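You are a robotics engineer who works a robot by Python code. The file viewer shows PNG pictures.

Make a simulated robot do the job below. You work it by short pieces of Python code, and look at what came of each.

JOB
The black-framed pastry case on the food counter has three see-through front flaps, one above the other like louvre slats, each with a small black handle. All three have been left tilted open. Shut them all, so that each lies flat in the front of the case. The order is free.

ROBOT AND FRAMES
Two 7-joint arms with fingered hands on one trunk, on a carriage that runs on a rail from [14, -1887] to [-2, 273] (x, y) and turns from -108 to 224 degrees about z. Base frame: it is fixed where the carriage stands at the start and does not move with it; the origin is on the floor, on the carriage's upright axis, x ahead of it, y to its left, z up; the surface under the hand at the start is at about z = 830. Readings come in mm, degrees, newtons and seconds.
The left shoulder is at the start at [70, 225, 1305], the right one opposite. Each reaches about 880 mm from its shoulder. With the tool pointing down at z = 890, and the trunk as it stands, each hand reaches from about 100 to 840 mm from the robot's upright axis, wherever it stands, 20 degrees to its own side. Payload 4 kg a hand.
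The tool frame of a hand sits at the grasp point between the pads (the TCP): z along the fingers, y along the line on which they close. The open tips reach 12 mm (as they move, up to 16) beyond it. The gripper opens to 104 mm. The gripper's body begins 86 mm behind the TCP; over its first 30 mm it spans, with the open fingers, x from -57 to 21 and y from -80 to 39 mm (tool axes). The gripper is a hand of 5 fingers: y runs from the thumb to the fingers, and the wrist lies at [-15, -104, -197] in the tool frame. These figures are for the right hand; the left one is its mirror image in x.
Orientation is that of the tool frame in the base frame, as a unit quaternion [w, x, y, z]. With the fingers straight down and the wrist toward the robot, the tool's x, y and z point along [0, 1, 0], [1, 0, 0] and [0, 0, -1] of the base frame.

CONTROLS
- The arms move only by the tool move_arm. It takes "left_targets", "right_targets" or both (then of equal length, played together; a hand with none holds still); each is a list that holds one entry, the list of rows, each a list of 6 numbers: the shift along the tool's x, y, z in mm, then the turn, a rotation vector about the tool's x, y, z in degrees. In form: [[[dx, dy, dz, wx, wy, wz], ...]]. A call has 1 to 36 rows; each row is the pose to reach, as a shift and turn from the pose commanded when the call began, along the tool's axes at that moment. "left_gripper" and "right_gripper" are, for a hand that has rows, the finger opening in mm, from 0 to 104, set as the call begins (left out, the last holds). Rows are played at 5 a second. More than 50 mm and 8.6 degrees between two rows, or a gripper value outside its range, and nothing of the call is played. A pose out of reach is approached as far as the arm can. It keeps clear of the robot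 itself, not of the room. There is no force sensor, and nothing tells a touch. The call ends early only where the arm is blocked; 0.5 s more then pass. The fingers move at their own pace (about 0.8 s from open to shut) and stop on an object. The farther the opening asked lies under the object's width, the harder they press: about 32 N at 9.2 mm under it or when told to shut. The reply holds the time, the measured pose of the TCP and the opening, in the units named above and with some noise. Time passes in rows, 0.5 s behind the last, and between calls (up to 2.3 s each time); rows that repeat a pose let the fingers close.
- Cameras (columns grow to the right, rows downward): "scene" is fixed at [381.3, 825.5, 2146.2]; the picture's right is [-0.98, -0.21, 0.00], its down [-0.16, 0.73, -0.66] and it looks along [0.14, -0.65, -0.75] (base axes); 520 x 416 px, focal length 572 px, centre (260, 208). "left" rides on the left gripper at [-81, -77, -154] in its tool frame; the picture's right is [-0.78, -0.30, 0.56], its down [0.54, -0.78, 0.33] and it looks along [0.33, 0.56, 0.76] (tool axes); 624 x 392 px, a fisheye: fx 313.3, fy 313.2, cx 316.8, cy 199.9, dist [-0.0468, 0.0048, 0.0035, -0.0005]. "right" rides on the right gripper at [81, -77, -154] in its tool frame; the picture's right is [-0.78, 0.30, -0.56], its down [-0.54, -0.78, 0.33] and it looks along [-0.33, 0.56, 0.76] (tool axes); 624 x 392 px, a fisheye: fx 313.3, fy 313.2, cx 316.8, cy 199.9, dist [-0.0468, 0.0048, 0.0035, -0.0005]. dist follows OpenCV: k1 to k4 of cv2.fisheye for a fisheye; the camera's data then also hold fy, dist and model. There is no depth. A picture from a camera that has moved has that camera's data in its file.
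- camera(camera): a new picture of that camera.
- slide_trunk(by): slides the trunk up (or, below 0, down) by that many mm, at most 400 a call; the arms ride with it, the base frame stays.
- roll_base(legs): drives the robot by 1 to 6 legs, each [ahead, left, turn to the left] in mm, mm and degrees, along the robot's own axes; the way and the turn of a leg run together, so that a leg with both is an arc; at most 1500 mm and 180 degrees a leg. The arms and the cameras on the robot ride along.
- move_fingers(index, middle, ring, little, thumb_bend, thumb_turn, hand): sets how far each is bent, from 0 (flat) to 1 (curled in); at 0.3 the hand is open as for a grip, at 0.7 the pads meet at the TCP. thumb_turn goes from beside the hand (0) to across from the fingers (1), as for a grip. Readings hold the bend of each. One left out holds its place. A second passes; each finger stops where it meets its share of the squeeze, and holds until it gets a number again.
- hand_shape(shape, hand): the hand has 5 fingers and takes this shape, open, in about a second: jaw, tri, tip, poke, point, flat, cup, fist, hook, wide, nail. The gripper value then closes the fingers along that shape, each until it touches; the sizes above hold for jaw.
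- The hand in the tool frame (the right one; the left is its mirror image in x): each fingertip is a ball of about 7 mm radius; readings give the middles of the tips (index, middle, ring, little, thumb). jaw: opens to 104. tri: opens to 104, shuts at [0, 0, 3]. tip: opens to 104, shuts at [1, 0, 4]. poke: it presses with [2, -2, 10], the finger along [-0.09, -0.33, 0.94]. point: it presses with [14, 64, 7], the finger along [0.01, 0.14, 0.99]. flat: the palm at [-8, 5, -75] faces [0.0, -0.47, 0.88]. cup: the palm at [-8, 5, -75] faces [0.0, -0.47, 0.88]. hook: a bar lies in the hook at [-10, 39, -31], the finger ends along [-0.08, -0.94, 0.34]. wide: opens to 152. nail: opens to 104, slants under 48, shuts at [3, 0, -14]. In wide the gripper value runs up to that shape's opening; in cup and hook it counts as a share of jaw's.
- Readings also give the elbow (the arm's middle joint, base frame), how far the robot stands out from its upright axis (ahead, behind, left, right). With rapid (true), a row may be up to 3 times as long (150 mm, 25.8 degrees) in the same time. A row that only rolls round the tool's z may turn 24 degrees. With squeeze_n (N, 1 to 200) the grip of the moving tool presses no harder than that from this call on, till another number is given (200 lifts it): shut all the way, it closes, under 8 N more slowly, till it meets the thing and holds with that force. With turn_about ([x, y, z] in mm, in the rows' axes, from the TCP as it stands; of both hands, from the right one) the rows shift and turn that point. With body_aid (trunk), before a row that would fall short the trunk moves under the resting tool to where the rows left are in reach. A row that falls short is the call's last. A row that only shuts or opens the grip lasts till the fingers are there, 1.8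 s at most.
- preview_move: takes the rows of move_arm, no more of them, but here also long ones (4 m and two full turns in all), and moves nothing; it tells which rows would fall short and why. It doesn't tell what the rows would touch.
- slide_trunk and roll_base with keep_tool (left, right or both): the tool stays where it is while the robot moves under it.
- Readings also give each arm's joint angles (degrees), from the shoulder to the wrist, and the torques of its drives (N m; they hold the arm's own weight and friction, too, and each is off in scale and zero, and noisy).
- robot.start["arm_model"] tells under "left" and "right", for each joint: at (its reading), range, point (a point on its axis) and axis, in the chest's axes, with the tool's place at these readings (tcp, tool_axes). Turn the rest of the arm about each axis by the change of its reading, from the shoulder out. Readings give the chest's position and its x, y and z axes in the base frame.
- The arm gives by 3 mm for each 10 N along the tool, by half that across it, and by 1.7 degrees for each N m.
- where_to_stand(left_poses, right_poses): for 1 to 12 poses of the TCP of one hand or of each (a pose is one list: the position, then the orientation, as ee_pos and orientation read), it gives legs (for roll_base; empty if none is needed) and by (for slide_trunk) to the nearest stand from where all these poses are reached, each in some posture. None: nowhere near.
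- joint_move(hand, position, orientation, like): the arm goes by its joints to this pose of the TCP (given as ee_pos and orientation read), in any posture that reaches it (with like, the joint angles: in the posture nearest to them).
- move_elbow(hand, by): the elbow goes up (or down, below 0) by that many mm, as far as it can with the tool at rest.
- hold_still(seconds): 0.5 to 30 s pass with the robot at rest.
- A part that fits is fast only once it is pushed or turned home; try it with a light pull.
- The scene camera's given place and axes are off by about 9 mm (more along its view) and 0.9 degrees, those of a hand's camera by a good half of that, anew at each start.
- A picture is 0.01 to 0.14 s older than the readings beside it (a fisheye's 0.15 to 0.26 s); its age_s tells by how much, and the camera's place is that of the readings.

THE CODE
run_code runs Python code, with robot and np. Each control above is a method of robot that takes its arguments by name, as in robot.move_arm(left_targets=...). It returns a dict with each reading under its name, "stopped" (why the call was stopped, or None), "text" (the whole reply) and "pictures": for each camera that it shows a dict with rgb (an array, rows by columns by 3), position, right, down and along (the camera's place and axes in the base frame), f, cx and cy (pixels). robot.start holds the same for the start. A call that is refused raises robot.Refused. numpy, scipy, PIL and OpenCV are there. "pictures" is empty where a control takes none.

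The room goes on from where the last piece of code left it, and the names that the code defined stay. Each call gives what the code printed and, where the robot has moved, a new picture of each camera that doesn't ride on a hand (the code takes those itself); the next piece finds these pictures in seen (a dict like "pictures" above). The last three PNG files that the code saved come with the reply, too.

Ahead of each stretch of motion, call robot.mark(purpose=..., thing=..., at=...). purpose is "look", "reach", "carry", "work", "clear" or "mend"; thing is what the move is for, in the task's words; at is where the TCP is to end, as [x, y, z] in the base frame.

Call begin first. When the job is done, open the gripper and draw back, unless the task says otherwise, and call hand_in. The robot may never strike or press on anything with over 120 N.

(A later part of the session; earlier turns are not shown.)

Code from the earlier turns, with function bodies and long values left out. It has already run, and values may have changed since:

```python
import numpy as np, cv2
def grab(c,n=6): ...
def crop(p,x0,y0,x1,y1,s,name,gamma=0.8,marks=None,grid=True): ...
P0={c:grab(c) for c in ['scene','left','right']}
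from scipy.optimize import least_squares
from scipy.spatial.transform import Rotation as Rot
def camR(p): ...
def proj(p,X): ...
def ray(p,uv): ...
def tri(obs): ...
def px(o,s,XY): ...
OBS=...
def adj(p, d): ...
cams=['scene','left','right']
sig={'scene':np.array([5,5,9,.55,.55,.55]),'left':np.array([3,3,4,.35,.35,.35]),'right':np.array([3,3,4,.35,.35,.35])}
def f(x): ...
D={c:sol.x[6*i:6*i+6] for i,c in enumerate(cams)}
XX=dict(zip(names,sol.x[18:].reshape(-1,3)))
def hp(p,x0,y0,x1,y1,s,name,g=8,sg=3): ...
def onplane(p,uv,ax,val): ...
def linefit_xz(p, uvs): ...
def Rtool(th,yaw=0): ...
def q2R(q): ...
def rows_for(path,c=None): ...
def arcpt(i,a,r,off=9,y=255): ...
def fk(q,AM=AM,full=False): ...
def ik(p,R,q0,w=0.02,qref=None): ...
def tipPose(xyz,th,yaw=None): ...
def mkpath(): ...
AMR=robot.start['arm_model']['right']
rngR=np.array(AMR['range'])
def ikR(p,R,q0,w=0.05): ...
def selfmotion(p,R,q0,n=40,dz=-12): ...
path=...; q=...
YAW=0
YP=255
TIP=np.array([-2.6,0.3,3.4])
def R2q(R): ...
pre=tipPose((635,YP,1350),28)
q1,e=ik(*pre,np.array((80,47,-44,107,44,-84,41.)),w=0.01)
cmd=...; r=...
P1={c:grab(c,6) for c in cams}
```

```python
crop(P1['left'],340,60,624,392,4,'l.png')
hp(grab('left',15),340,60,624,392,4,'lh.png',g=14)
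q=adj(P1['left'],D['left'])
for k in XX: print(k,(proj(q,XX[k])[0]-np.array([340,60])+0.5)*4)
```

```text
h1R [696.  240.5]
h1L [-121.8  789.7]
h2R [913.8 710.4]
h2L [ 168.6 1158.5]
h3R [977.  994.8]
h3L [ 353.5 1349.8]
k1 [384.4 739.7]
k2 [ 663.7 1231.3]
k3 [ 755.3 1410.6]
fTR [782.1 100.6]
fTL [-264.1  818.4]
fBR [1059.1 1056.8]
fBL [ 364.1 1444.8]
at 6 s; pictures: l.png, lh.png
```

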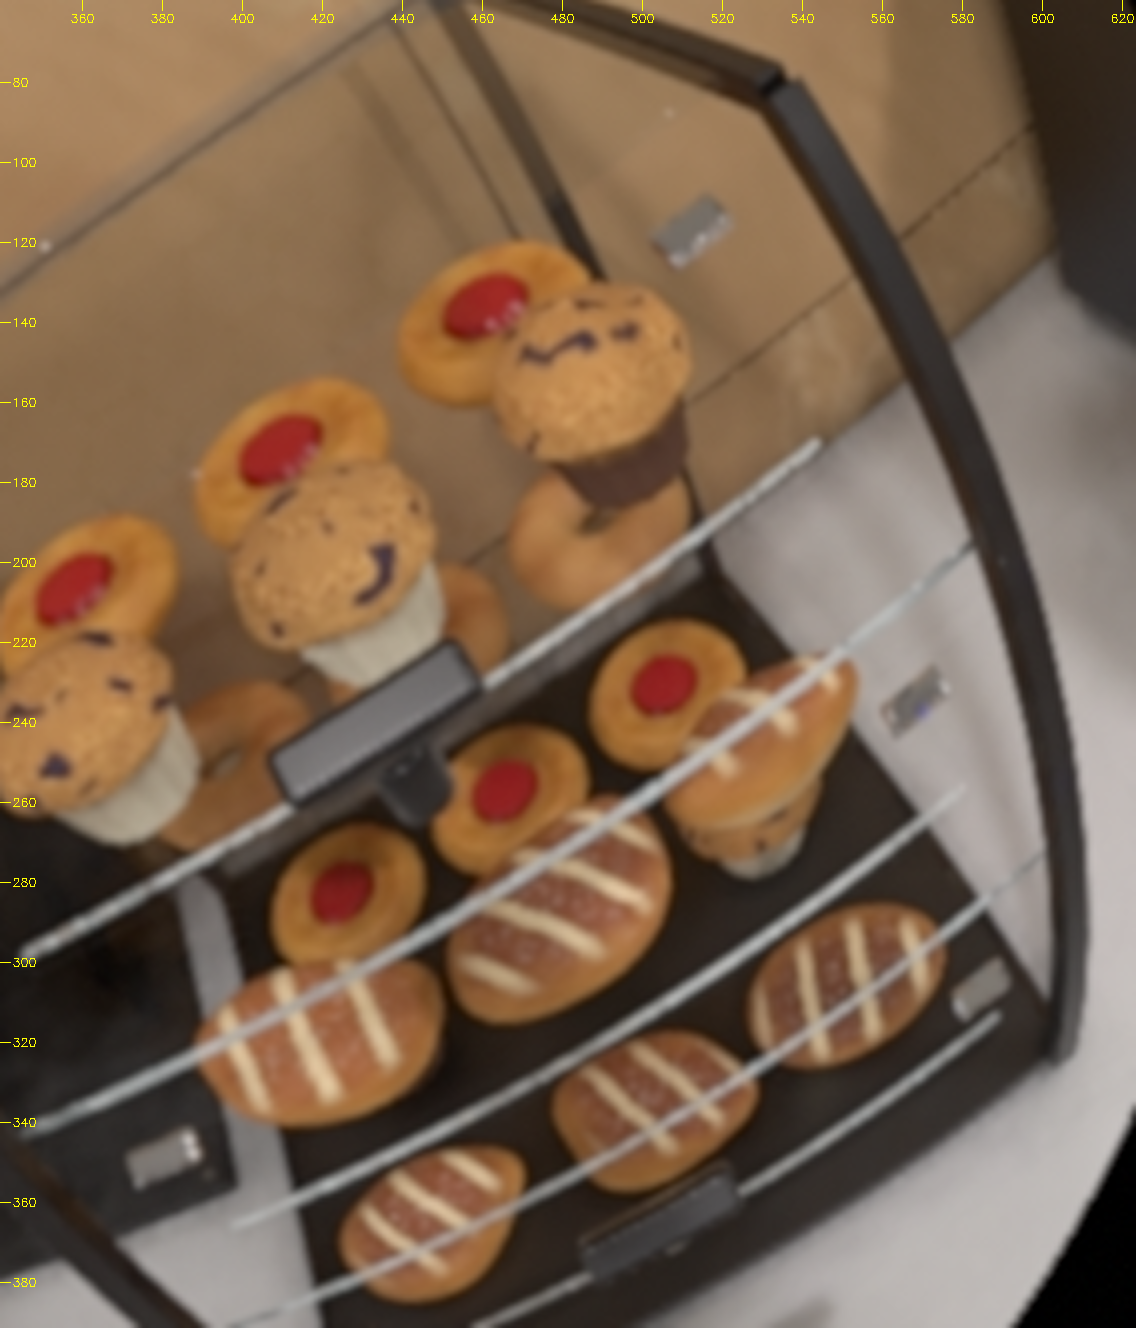

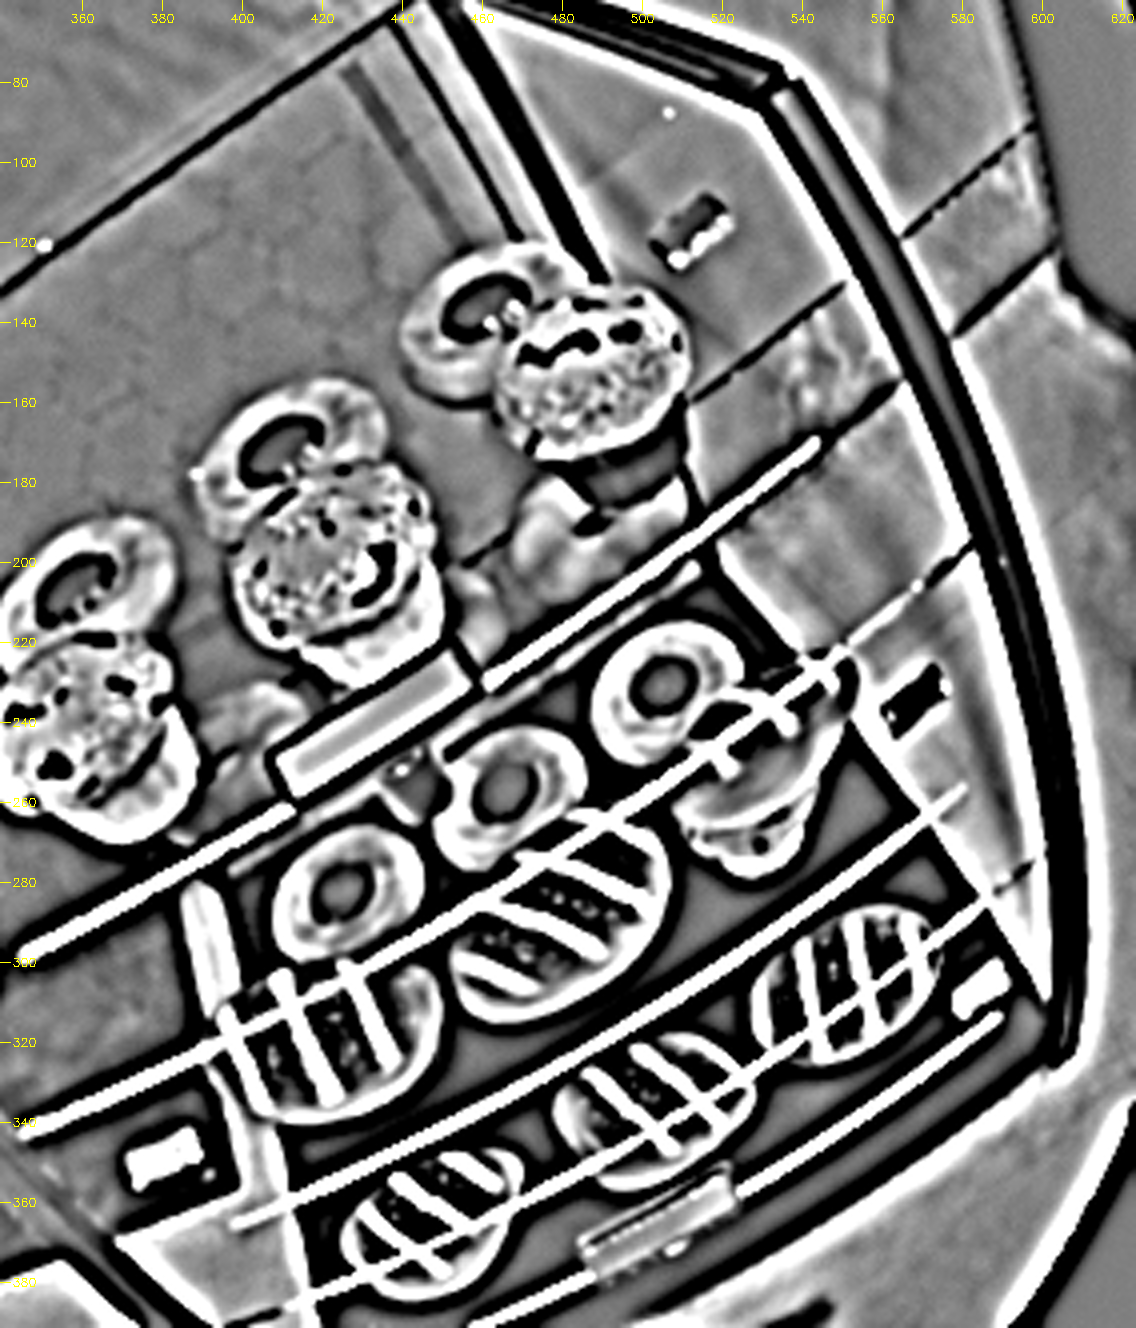

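```python
L1=dict(h1R=(693,232),h2R=(915,702),h2L=(164,1158),h3R=(981,990),k1=(373,724),k2=(660,1222),fTR=(780,90),fBR=(1058,1055))
VIEWS=[(c,P0[c],OBS[c]) for c in cams]+[('left',P1['left'],{k:px((340,60),4,v) for k,v in L1.items()})]
def BA(VIEWS,X0d,level):
    names=list(X0d.keys());nv=len(VIEWS)
    def f(x):
        r=[];X=dict(zip(names,x[18+6*nv:].reshape(-1,3)))
        for i,c in enumerate(cams): r+=list(x[6*i:6*i+6]/sig[c])
        for j,(c,p,ob) in enumerate(VIEWS):
            i=cams.index(c);e=x[18+6*j:24+6*j];r+=list(e/np.array([.6,.6,.6,.08,.08,.08]))
            q=adj(p,x[6*i:6*i+6]+(e if c!='scene' else 0))
            for k,uv in ob.items(): r+=list((proj(q,X[k])[0]-uv)/(0.5 if k[0]!='f' else 1.2))
        for a,b in level: r.append((X[a][2]-X[b][2])/1.0)
        return np.array(r)
    sol=least_squares(f,np.r_[np.zeros(18+6*nv),np.array([X0d[k] for k in names]).ravel()])
    D={c:sol.x[6*i:6*i+6] for i,c in enumerate(cams)}
    X=dict(zip(names,sol.x[18+6*nv:].reshape(-1,3)))
    sd=np.sqrt(np.diag(np.linalg.inv(sol.jac.T@sol.jac)))[18+6*nv:].reshape(-1,3)
    print('cost',sol.cost)
    with np.printoptions(precision=2): print(D)
    for k,s_ in zip(names,sd): print(k,X[k],s_)
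    return D,X
LEVEL=[('h1R','h1L'),('h2R','h2L'),('h3R','h3L'),('fTR','fTL'),('fBR','fBL')]
D,XX=BA(VIEWS,XX,LEVEL)
C0={c:adj(P0[c],D[c]) for c in cams};C1=adj(P1['left'],D['left'])
print('stem',tri([(C0['left'],px((290,10),5,(685,614))),(C0['right'],px((50,10),5,(425,600))),(C1,px((340,60),4,(422,803)))]))
print('frame')
for XY in [(785,105),(870,250),(945,410),(1010,580),(1052,750),(1070,900),(1062,1045)]:
    print(onplane(C1,px((340,60),4,XY),1,0))
print('l2',tri([(C0['scene'],px((60,140),5,(625,412))),(C1,px((340,60),4,(975,541)))]))
print('l4',tri([(C0['scene'],px((60,140),5,(738,600))),(C1,px((340,60),4,(1048,850)))]))
```

```text
cost 16.944013454527038
{'scene': array([1.34, 1.64, 2.52, 0.37, 0.1 , 0.18]), 'left': array([ 4.48,  1.5 , -2.02,  0.13,  0.01,  0.23]), 'right': array([ 0.83, -4.62, -5.75,  0.1 , -0.11,  0.13])}
h1R [ 768.7   55.6 1262.7] [3.1 2.7 3.2]
h1L [ 766.3  338.6 1263.3] [3.  2.8 3.2]
h2R [ 702.6   55.1 1117.4] [3.2 2.9 4.1]
h2L [ 700.1  336.3 1117.4] [3.1 3.  4. ]
h3R [661.   54.8 976.8] [3.5 3.2 5.4]
h3L [658.3 335.5 976.7] [3.6 3.2 5.3]
k1 [ 662.1  195.8 1282.8] [2.7 2.5 3.1]
k2 [ 600.7  194.3 1124.3] [2.9 2.6 4.2]
k3 [563.8 194.2 963.9] [3.5 3.1 5.7]
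fTR [ 783.4    1.6 1273.6] [3.7 3.2 3.5]
fTL [ 778.9  390.1 1273.5] [3.4 3.2 3.5]
fBR [655.3  -0.5 831.5] [ 4.7  4.7 10.8]
fBL [652.5 389.2 831.5] [ 5.4  5.  10.8]
stem (array([ 665.1,  195.6, 1254.7]), [array([0.3, 1.3]), array([ 0. , -0.7]), array([ 0.9, -2. ])])
frame
[ 785.6    0.  1267.3]
[ 763.3    0.  1224.1]
[ 740.8    0.  1174.5]
[ 714.6    0.  1118.4]
[ 690.3    0.  1049.6]
[669.5   0.  969.1]
[654.9   0.  845.8]
l2 (array([ 738.5,   -1.6, 1111.3]), [array([-0.4, -1.5]), array([-0.3,  2.8])])
l4 (array([694.6,  -5.5, 965.1]), [array([-0.4, -0.4]), array([0.1, 0.9])])
at 6 s; pictures: none, as the robot has not moved
```

```python
TIP=np.array([-3.3,0.9,3.3])
PIV={1:np.array([775.,1261.]),2:np.array([707.,1115.]),3:np.array([665.,975.])}
def play(path,preview=False):
    rows=rows_for(path)
    if preview:
        t=robot.preview_move(left_targets=[rows])['text'];print(t);return t
    r=robot.move_arm(left_targets=[rows])
    if r['stopped']:
        print('STOPPED',r['stopped']);print(r['text'])
        cmd['p']=np.array(r['left_ee_pos'],float);cmd['R']=q2R(r['left_orientation'])
    else:
        cmd['p']=path[-1][0].copy();cmd['R']=path[-1][1].copy()
    print('cmd',path[-1][0],'meas',r['left_ee_pos'],'diff',np.array(r['left_ee_pos'])-path[-1][0],'rot',np.degrees(Rot.from_matrix(q2R(r['left_orientation'])@path[-1][1].T).as_rotvec()))
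    print(r['left_joint angles'],r['left_joint torques'],r['left_fingertips'][0],r['left_bend'],r['left_elbow'])
    return r
path=[tipPose((643,YP,1330),28),tipPose((651,YP,1305),28),tipPose((656,YP,1284),28)]
for a in np.linspace(90,36,9):
    path.append(tipPose(arcpt(1,a,118,off=8),28+(90-a)/66*12))
for p,R in path: print(p)
t=play(path,True)
if 'short' not in t:
    robot.mark(purpose='work',thing='top flap of the pastry case',at=[float(v) for v in path[-1][0]])
    r=play(path)
    P2={c:grab(c,6) for c in cams}
    crop(P2['left'],240,20,624,392,3,'l.png');crop(P2['right'],20,10,300,270,4,'r.png');crop(P2['scene'],60,140,300,416,4,'s.png')
```

```text
[ 640.7  258.3 1332.5]
[ 648.7  258.3 1307.5]
[ 653.7  258.3 1286.5]
[ 654.7  258.3 1271.5]
[ 654.5  258.3 1257.5]
[ 655.9  258.3 1243.6]
[ 659.   258.3 1230. ]
[ 663.7  258.3 1216.8]
[ 669.8  258.3 1204.3]
[ 677.4  258.3 1192.6]
[ 686.3  258.3 1181.9]
[ 696.4  258.3 1172.3]
every row is in reach
left fingertips at the last pose, as now bent (base frame): [[699.0, 255.0, 1171.0], [664.0, 267.0, 1207.0], [657.0, 283.0, 1211.0], [651.0, 295.0, 1216.0], [669.0, 252.0, 1203.0]]
cmd [ 696.4  258.3 1172.3] meas [696.4, 258.9, 1172.7] diff [-0.   0.6  0.4] rot [ 0.   0.2 -0.1]
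[70.7, 56.2, -72.1, 106.3, 14.2, -51.5, 71.0] [11.65, 3.09, 8.48, 0.99, -0.84, 0.29, 0.11] [-3.0, -2.7, 2.4] [0.72, 0.93, 0.95, 0.96, 1.0, 1.0] [266.4, 495.3, 1243.5]
at 9 s; pictures: scene, l.png, r.png, s.png
```

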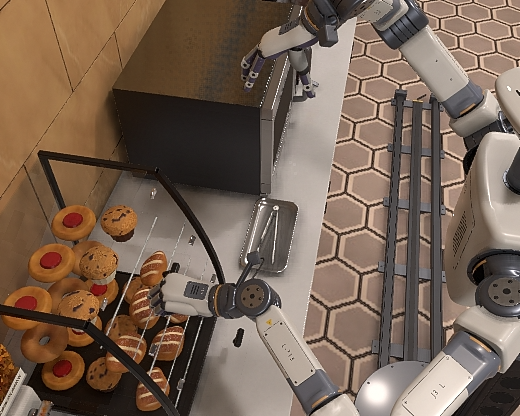

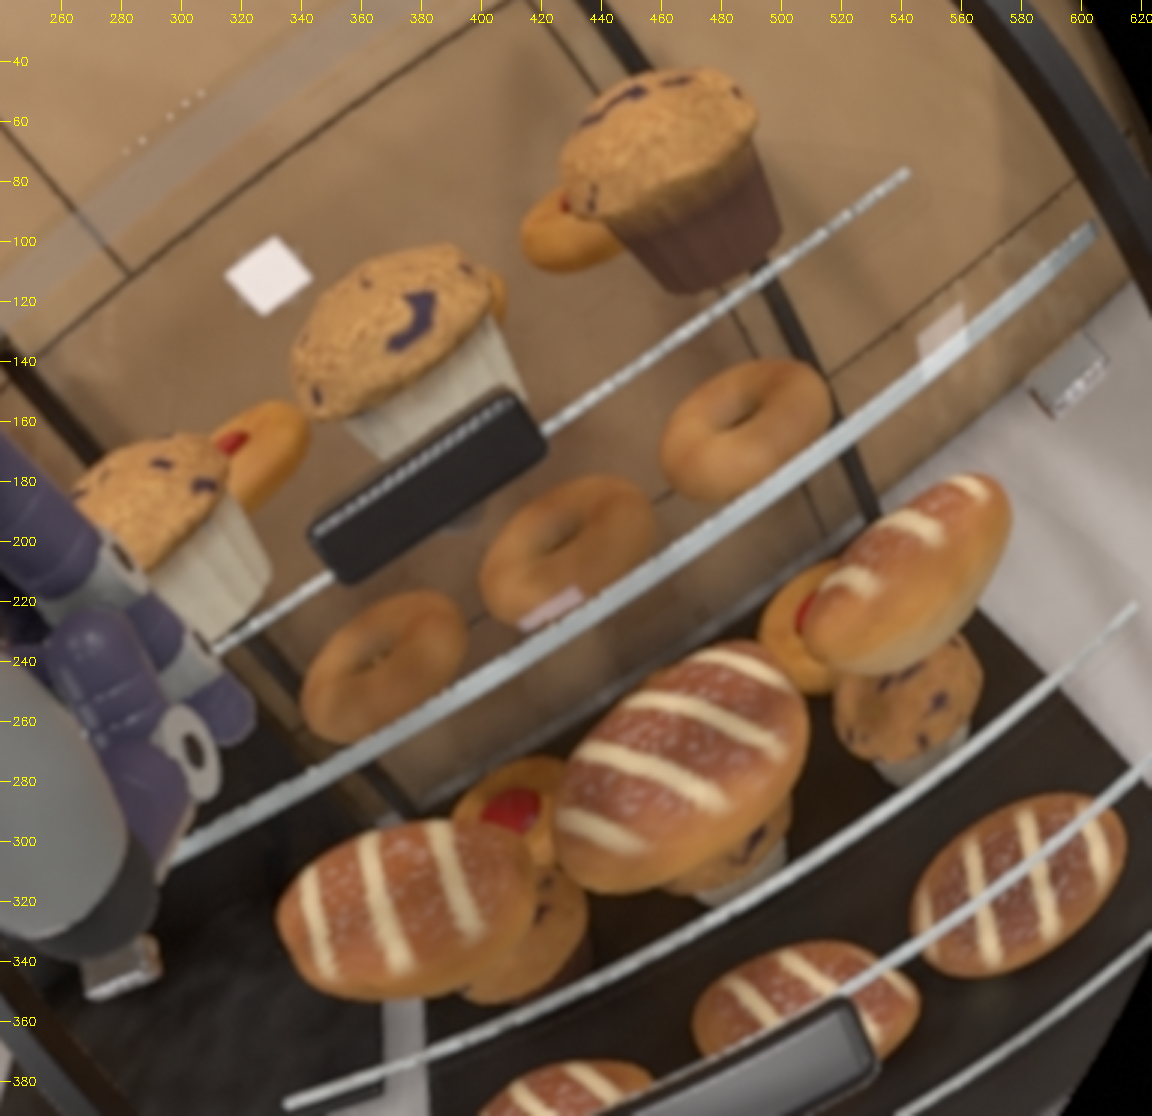

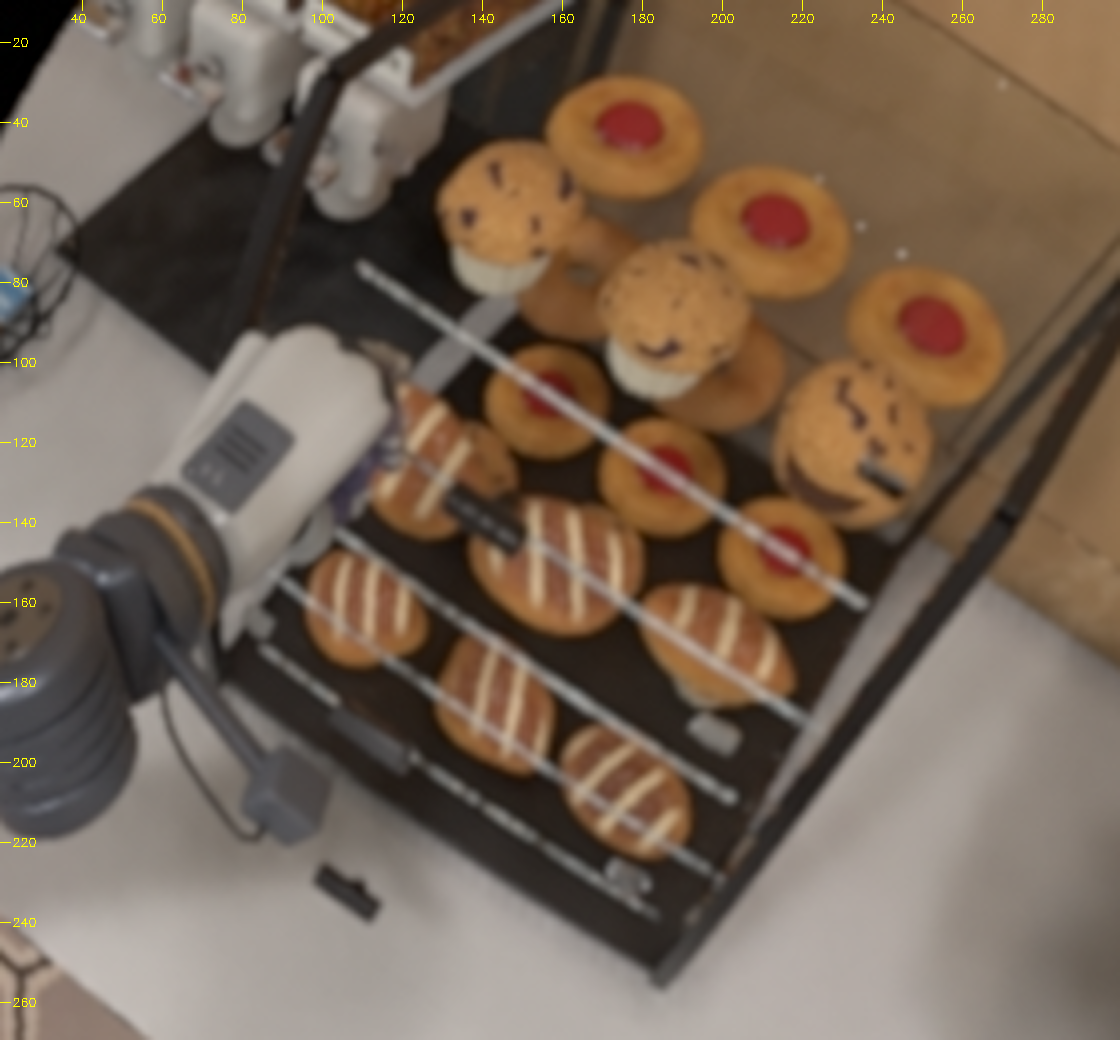

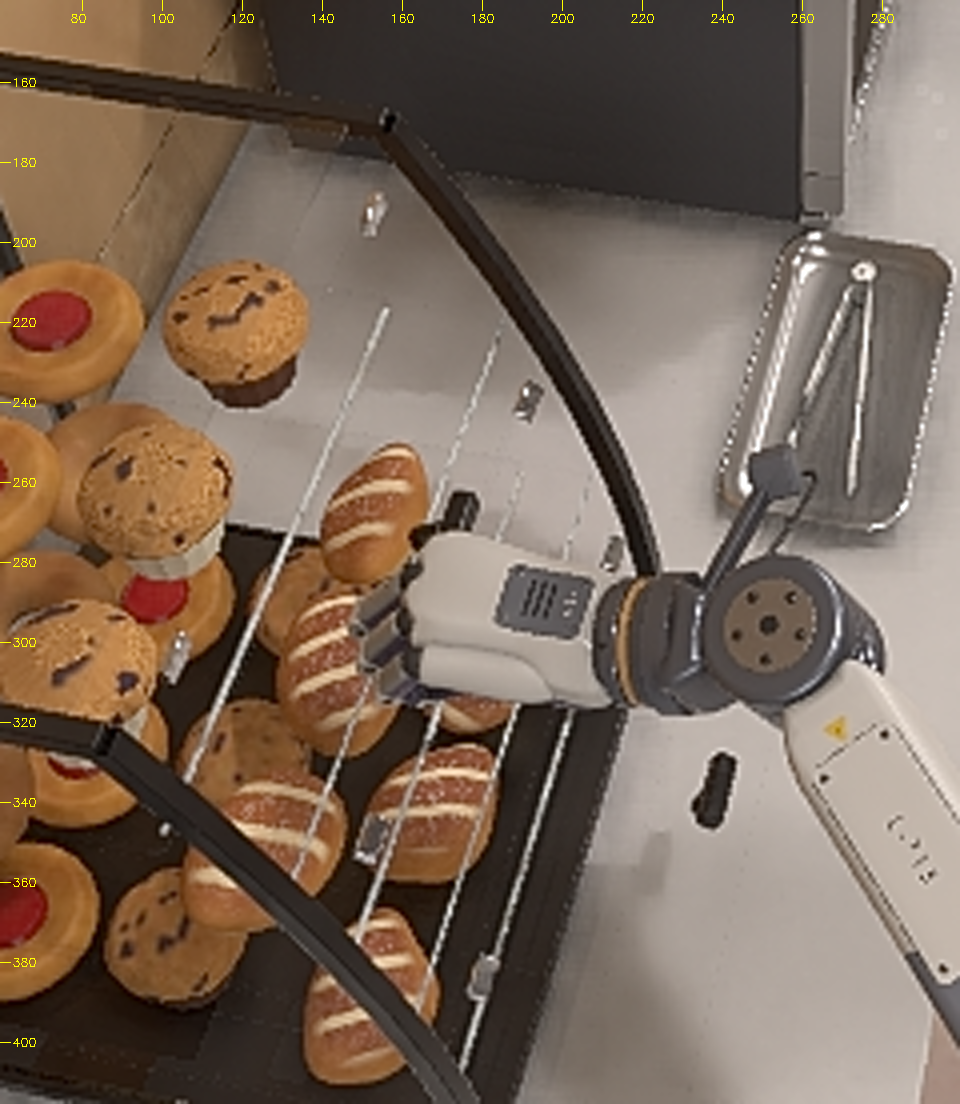

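```python
C2={c:adj(P2[c],D[c]) for c in cams}
ol=lambda XY:(C2['left'],px((240,20),3,XY));orr=lambda XY:(C2['right'],px((20,10),4,XY));os_=lambda XY:(C2['scene'],px((60,140),4,XY))
print('k1',tri([ol((428,486)),orr((486,520))]))
print('k1 on y',onplane(*ol((428,486)),1,195),onplane(*orr((486,520)),1,195))
print('k1 R end',tri([ol((528,420)),orr((520,540)),os_((464,497))]))
print('h1R',tri([orr((882,478)),os_((374,214))]),onplane(*os_((374,214)),1,55.6),onplane(*orr((882,478)),1,55.6))
print('h1L',onplane(*os_((177,657)),1,338.6))
print('h2R',tri([ol((1070,373)),orr((714,734)),os_((528,401))]))
print('h2L',tri([ol((121,968)),os_((373,838))]))
print('l2R',tri([ol((1095,230)),os_((502,325))]),onplane(*ol((1095,230)),1,6))
print('l1R',tri([ol((908,173)),os_((387,309))]))
print('k2 R end',onplane(*ol((858,1035)),1,169))
```

```text
k1 (array([ 690.9,  194.6, 1188.7]), [array([ 0.8, -0.3]), array([-0.2, -0.1])])
k1 on y [ 691.2  195.  1188.7] [ 692.5  195.  1185.5]
k1 R end (array([ 694.4,  175.2, 1186.9]), [array([-1.6,  1.6]), array([ 0.7, -0.2]), array([ 0.4, -0.1])])
h1R (array([ 775. ,   55.5, 1258.3]), [array([-0.2,  0.2]), array([-0.2, -0.2])]) [ 774.6   55.6 1257.9] [ 746.6   55.6 1294.2]
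h1L [ 769.6  338.6 1263. ]
h2R (array([ 702.2,   54.2, 1116.7]), [array([-1.7,  1.2]), array([0.3, 0.2]), array([ 0.4, -0.3])])
h2L (array([ 699.3,  336.5, 1117.7]), [array([ 0., -0.]), array([0., 0.])])
l2R (array([ 731.5,    5.5, 1122.8]), [array([-1.3,  2. ]), array([ 0.5, -0.8])]) [ 728.1    6.  1125.6]
l1R (array([ 793.4,   25.1, 1143.7]), [array([-0.6,  1.2]), array([ 0.3, -0.5])])
k2 R end [ 109.2  169.  2105.7]
at 9 s; pictures: none, as the robot has not moved
```

```python
PIV[1]=np.array([775.,1263.])
path=[tipPose(arcpt(1,a,119,off=7),th) for a,th in [(31,40),(26,42),(22,44)]]
for p,R in path: print(p)
robot.mark(purpose='work',thing='top flap of the pastry case',at=[float(v) for v in path[-1][0]])
r=play(path)
P3={c:grab(c,6) for c in cams}
crop(P3['left'],240,20,624,392,3,'l.png');crop(P3['right'],20,10,300,270,4,'r.png');crop(P3['scene'],60,140,300,416,4,'s.png')
```

```text
[ 704.9  258.3 1166.6]
[ 713.7  258.3 1161. ]
[ 721.   258.3 1157. ]
cmd [ 721.   258.3 1157. ] meas [712.0, 258.7, 1166.5] diff [-9.   0.4  9.5] rot [-0.2 -0.6 -0.3]
[65.9, 54.3, -71.3, 102.6, 0.2, -46.5, 79.3] [7.93, 1.84, 3.53, -1.53, -0.02, 0.03, -0.07] [-3.2, -5.4, 0.9] [0.73, 0.93, 0.95, 0.96, 1.0, 1.0] [268.6, 488.1, 1226.2]
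at 10 s; pictures: scene, l.png, r.png, s.png
```

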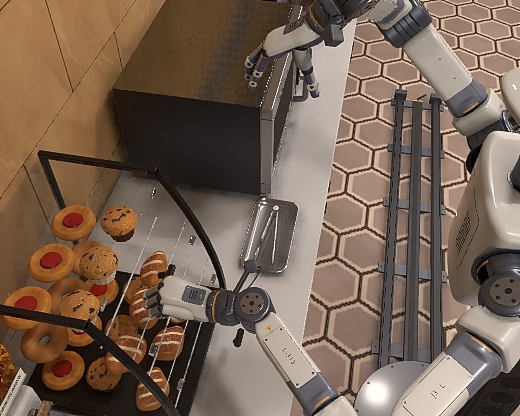

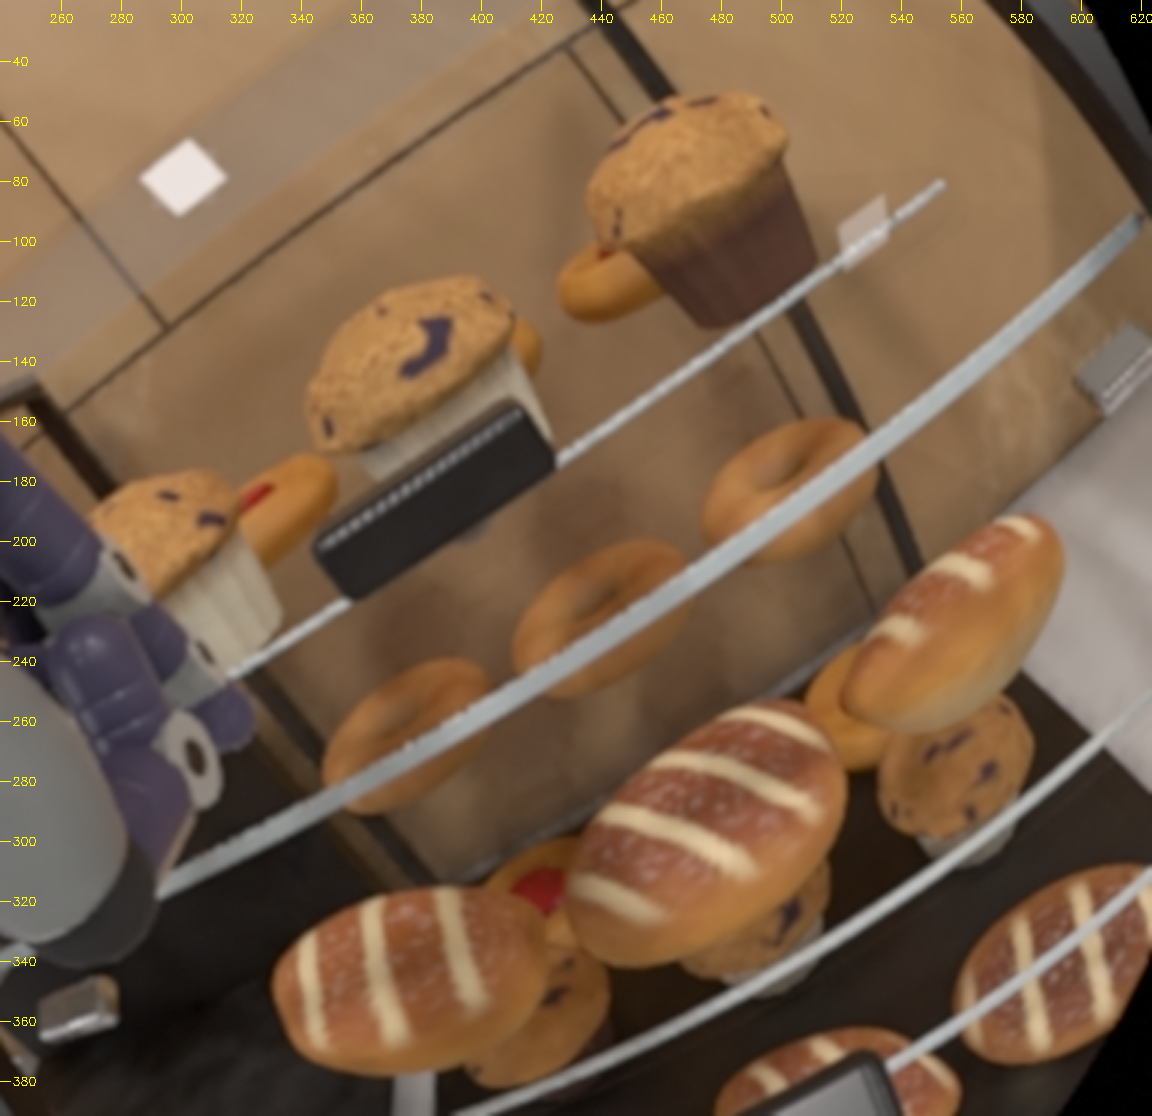

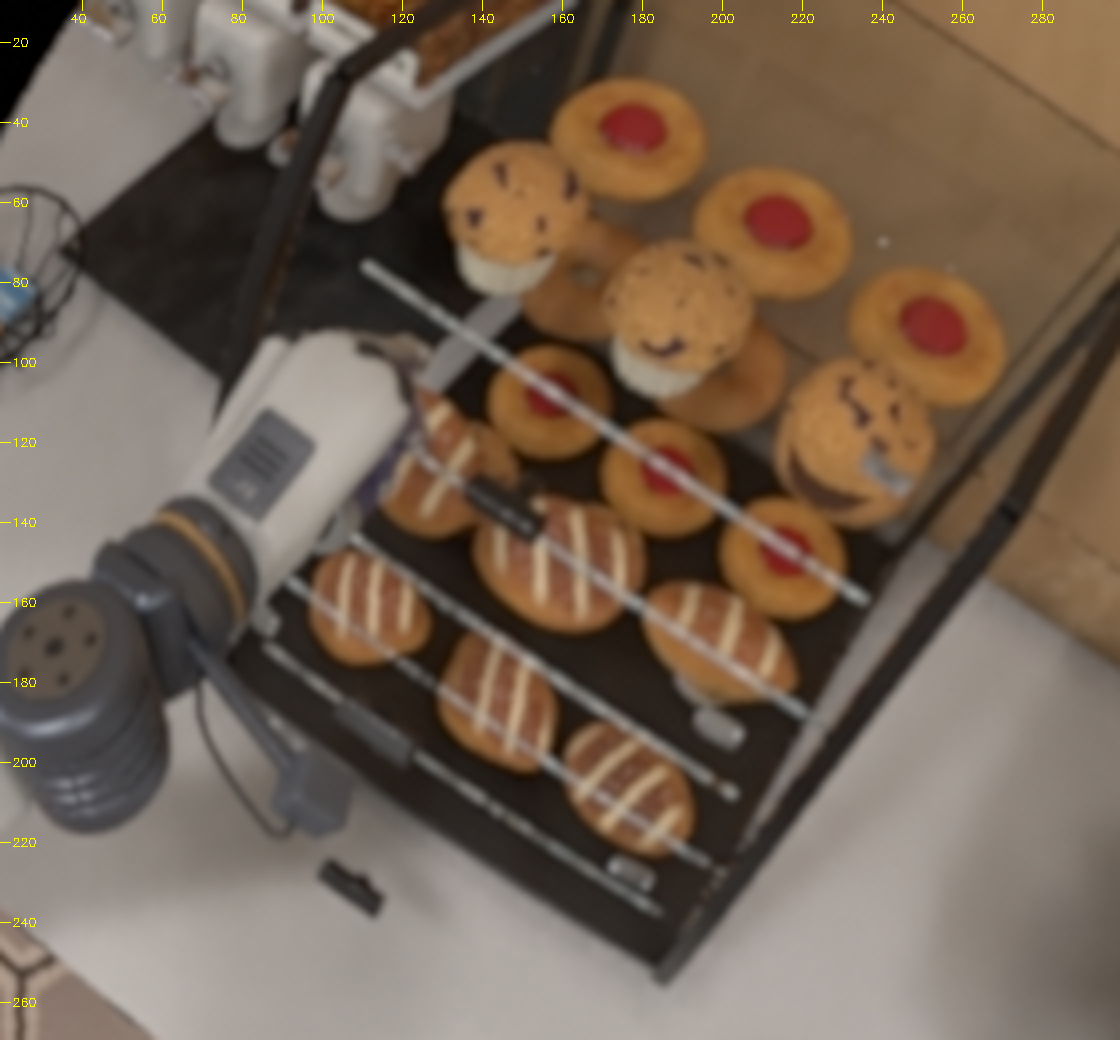

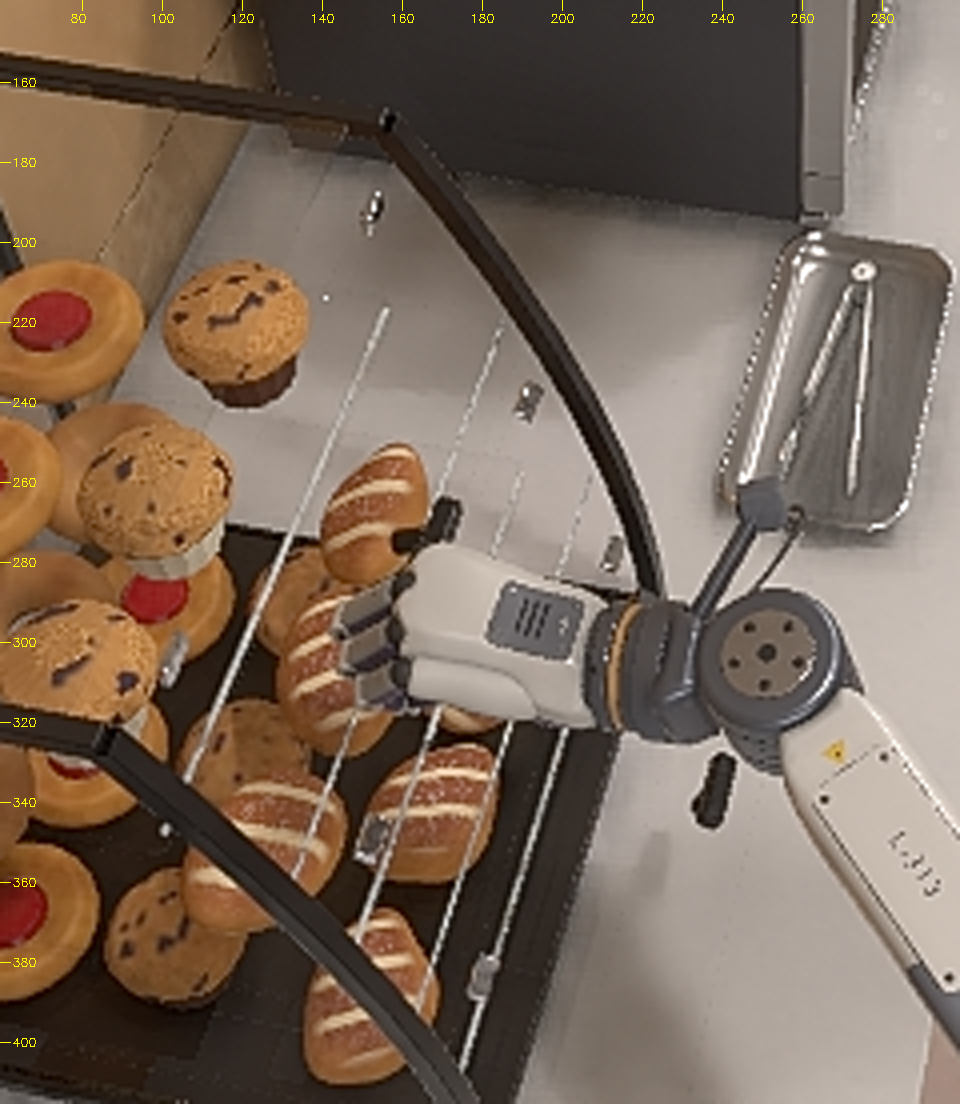

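```python
print(r['text'])
C3={c:adj(P3[c],D[c]) for c in cams}
ol=lambda XY:(C3['left'],px((240,20),3,XY));orr=lambda XY:(C3['right'],px((20,10),4,XY));os_=lambda XY:(C3['scene'],px((60,140),4,XY))
print('k1',tri([ol((435,500)),orr((505,508)),os_((444,521))]))
print('k1 on y',onplane(*ol((435,500)),1,195),onplane(*os_((444,521)),1,195))
print('h2R',tri([ol((1120,370)),orr((718,727)),os_((528,401))]))
print('h2L',tri([ol((79,1010)),os_((373,838))]))
Pl=grab('left',20);Ps=grab('scene',20)
hp(Pl,240,20,624,392,3,'lh.png',g=14)
hp(Ps,100,160,260,416,5,'sh.png',g=14,sg=2)
crop(Pl,0,0,624,392,2,'l.png')
```

```text
clock: 9.7
left_ee_pos: [712.0, 258.7, 1166.5]
left_orientation: [0.27, 0.655, 0.653, 0.266]
left_finger_gap: 0.0
left_shape: poke
left_bend: [0.73, 0.93, 0.95, 0.96, 1.0, 1.0]
left_fingertips: [[-3.2, -5.4, 0.9], [8.3, -3.7, -47.4], [25.7, -6.6, -55.4], [37.5, -8.1, -62.6], [-6.2, -4.1, -41.4]]
left_joint angles: [65.9, 54.3, -71.3, 102.6, 0.2, -46.5, 79.3]
left_joint torques: [7.93, 1.84, 3.53, -1.53, -0.02, 0.03, -0.07]
left_elbow: [268.6, 488.1, 1226.2]
right_ee_pos: [514.5, -27.8, 1510.6]
right_orientation: [0.002, 0.707, 0.708, 0.003]
right_finger_gap: 103.4
right_shape: jaw
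right_bend: [0.3, 0.3, 0.3, 0.3, 0.3, 0.97]
right_fingertips: [[5.5, 57.9, 2.9], [-11.4, 58.9, 4.1], [-28.1, 59.6, 0.7], [-42.8, 56.7, -19.3], [-0.2, -58.7, 1.8]]
right_joint angles: [130.5, 14.7, -75.7, 72.0, -91.5, 105.4, -122.4]
right_joint torques: [14.88, 1.07, 3.87, -3.42, -0.59, -0.68, 0.09]
right_elbow: [320.3, -293.0, 1529.1]
left joints allow a turn about the tool's z of: [330.0, -140.0]
trunk travel left (down, up): [-800.0, 140.0]
robot x, y, heading: [3.3, -0.4, 0.1]
stands out: [728.0, 228.0, 565.0, 2108.0]
chest position: [-4.7, 0.8, 1307.6]
chest axes: [[1.0, 0.0004, 0.0044], [-0.0004, 1.0, 0.0], [-0.0044, 0.0, 1.0]]
k1 (array([ 700.9,  193.5, 1182.5]), [array([-0.2, -6.5]), array([0.3, 0.7]), array([-0.1,  1.8])])
k1 on y [ 698.2  195.  1180.3] [ 699.2  195.  1191.2]
h2R (array([ 701.9,   55.4, 1118.3]), [array([-3.1,  1. ]), array([0.2, 0.8]), array([ 0.3, -0.3])])
h2L (array([ 699.3,  336.6, 1117.9]), [array([-0.,  0.]), array([-0., -0.])])
at 10 s; pictures: lh.png, sh.png, l.png
```

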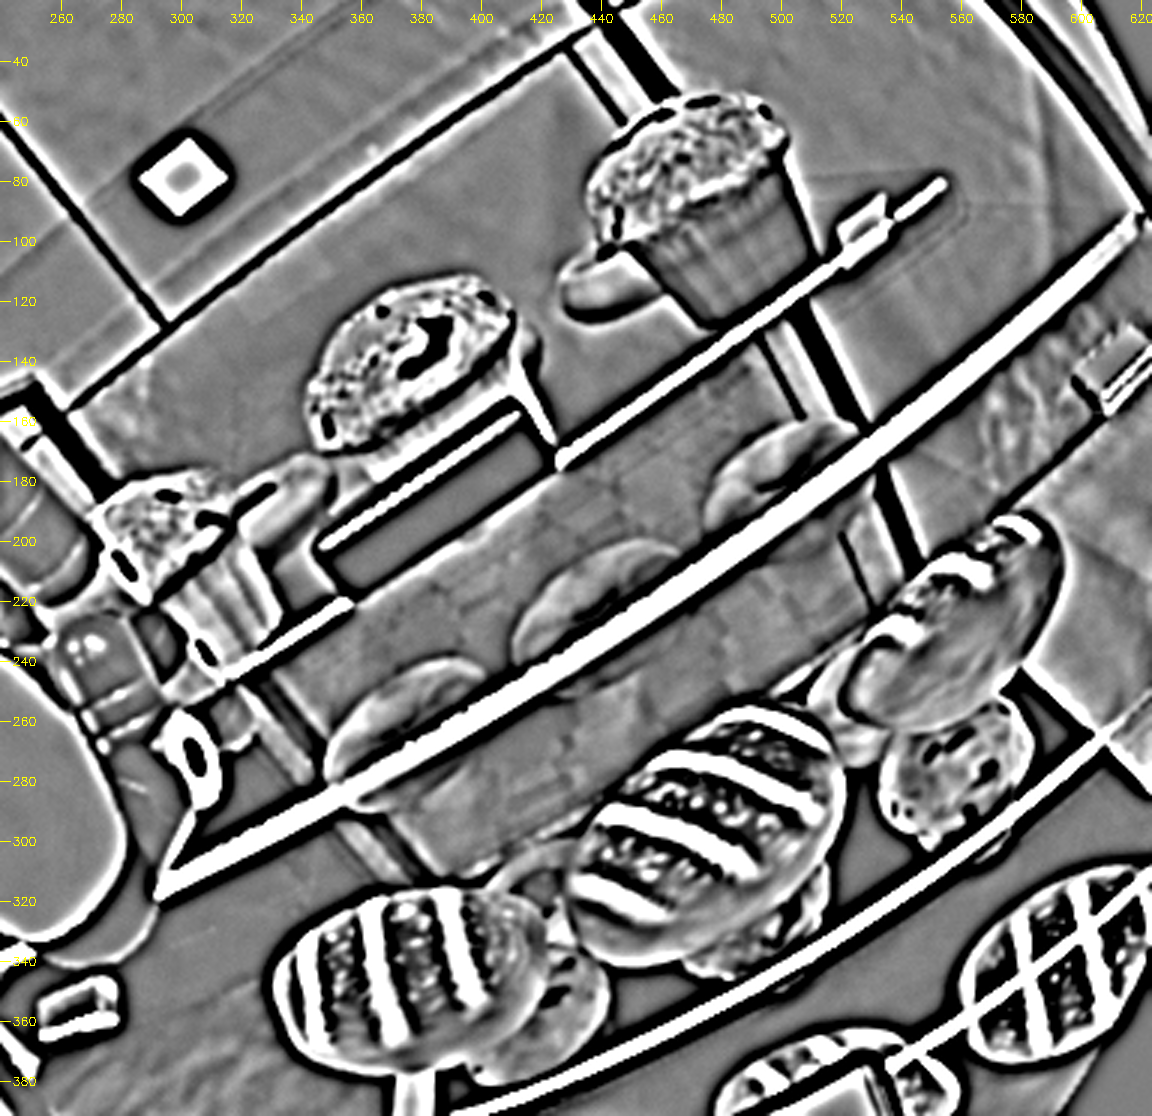

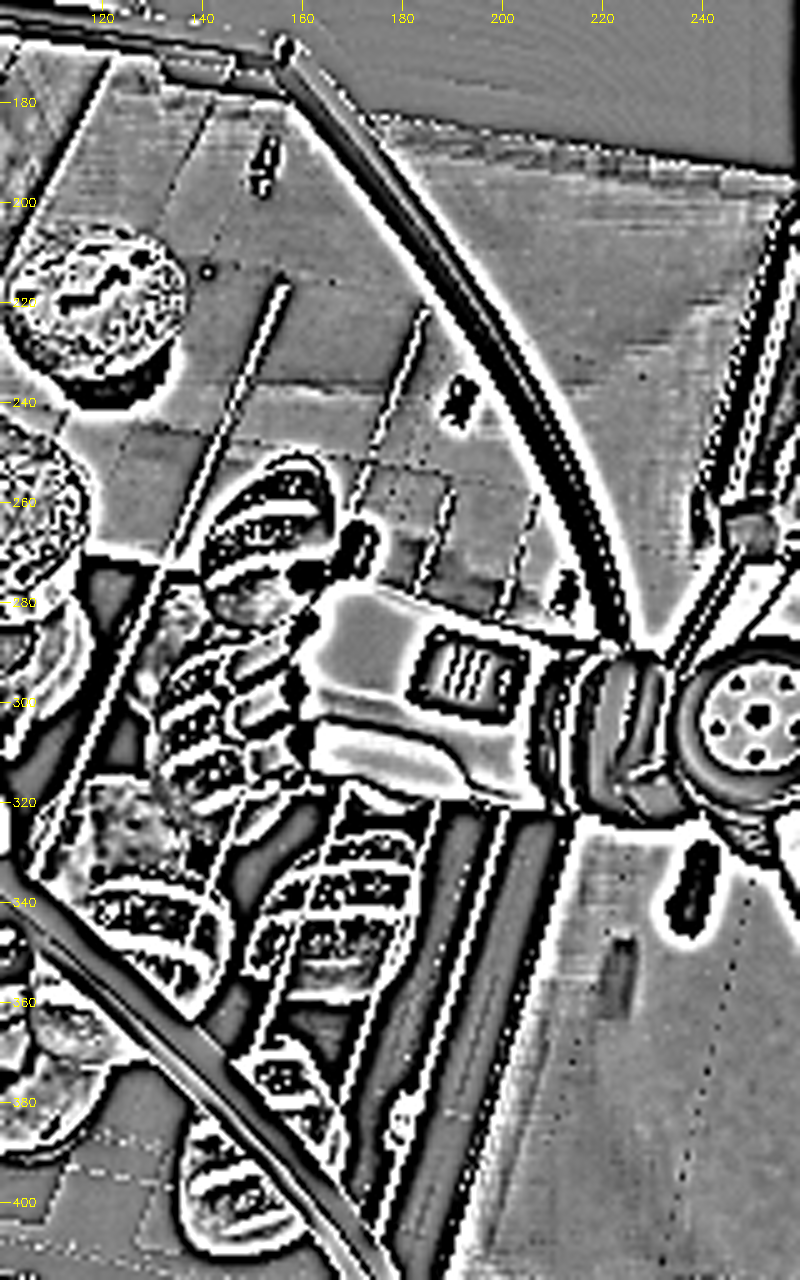

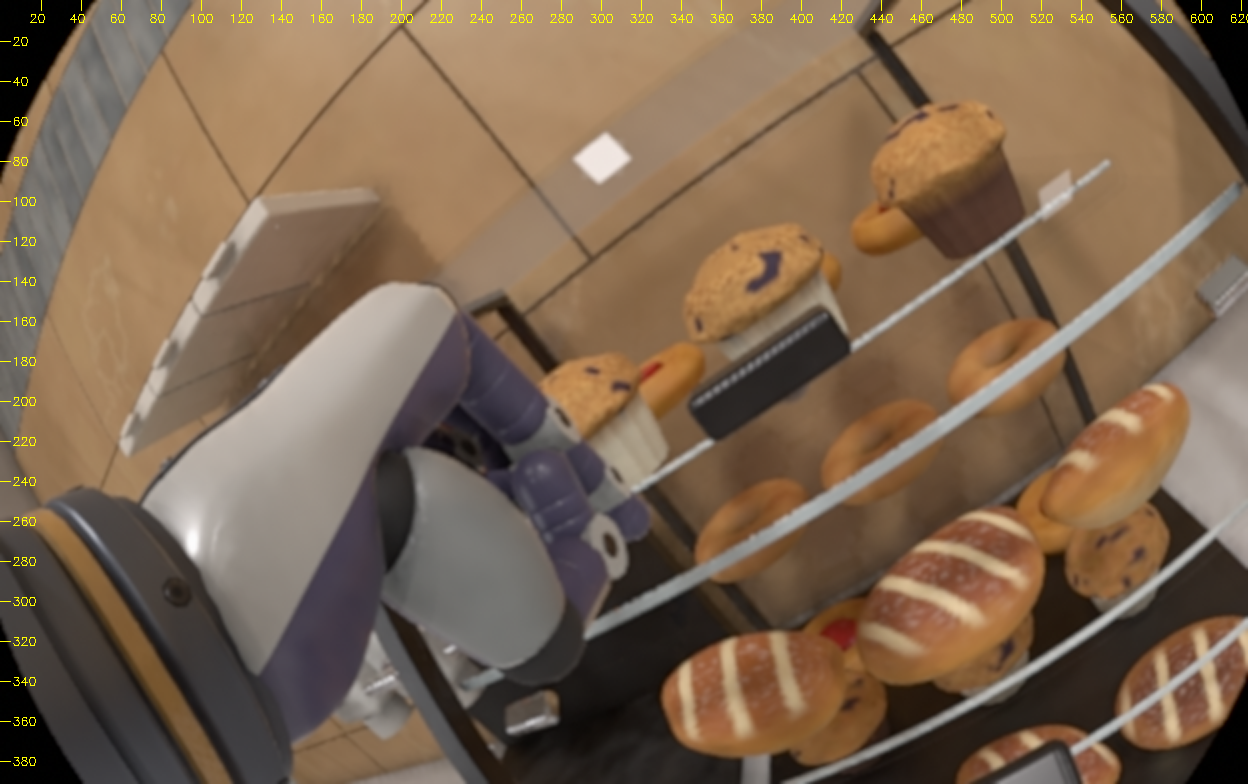

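```python
PIV[2]=np.array([709.,1117.]);PIV[3]=np.array([667.,978.])
pathA=[tipPose((703,YP,1164),43),tipPose((677,YP,1170),41),tipPose((647,YP,1168),38),tipPose((620,YP,1156),36),tipPose((605,YP,1137),34),tipPose((601,YP,1118),34)]
pathB=[tipPose(arcpt(2,a,108,off=7),34+(80-a)/61*12) for a in [79,71,63,55,47,39,32,26,22,19]]
path=pathA+pathB
for p,R in path: print(p)
t=play(path,True)
if 'short' not in t:
    robot.mark(purpose='work',thing='middle flap of the pastry case',at=[float(v) for v in path[-1][0]])
    r=play(path)
    P4={c:grab(c,6) for c in cams}
    crop(P4['left'],240,20,624,392,3,'l.png');crop(P4['right'],20,10,300,270,4,'r.png');crop(P4['scene'],60,140,300,416,4,'s.png')
```

```text
[ 700.1  258.3 1165.8]
[ 674.2  258.3 1171.9]
[ 644.3  258.3 1170. ]
[ 617.3  258.3 1158.1]
[ 602.4  258.3 1139.2]
[ 598.4  258.3 1120.2]
[ 599.   258.3 1105.5]
[ 601.9  258.3 1090.6]
[ 606.9  258.3 1076.3]
[ 613.7  258.3 1062.8]
[ 622.4  258.3 1050.4]
[ 632.7  258.3 1039.3]
[ 642.9  258.3 1030.9]
[ 652.4  258.3 1024.7]
[ 659.1  258.3 1021.2]
[ 664.2  258.3 1018.8]
every row is in reach
left fingertips at the last pose, as now bent (base frame): [[661.0, 255.0, 1014.0], [628.0, 267.0, 1049.0], [620.0, 283.0, 1052.0], [613.0, 295.0, 1055.0], [632.0, 252.0, 1044.0]]
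cmd [ 664.2  258.3 1018.8] meas [663.6, 257.7, 1021.0] diff [-0.6 -0.6  2.2] rot [-0.   0.3 -0.1]
[47.9, 54.9, -74.8, 103.0, -30.4, -47.7, 102.2] [10.01, 5.36, 6.96, 1.78, -0.42, -0.25, -0.06] [-3.6, -4.3, 1.2] [0.73, 0.93, 0.95, 0.96, 1.0, 1.0] [230.4, 490.8, 1168.1]
at 13 s; pictures: scene, l.png, r.png, s.png
```

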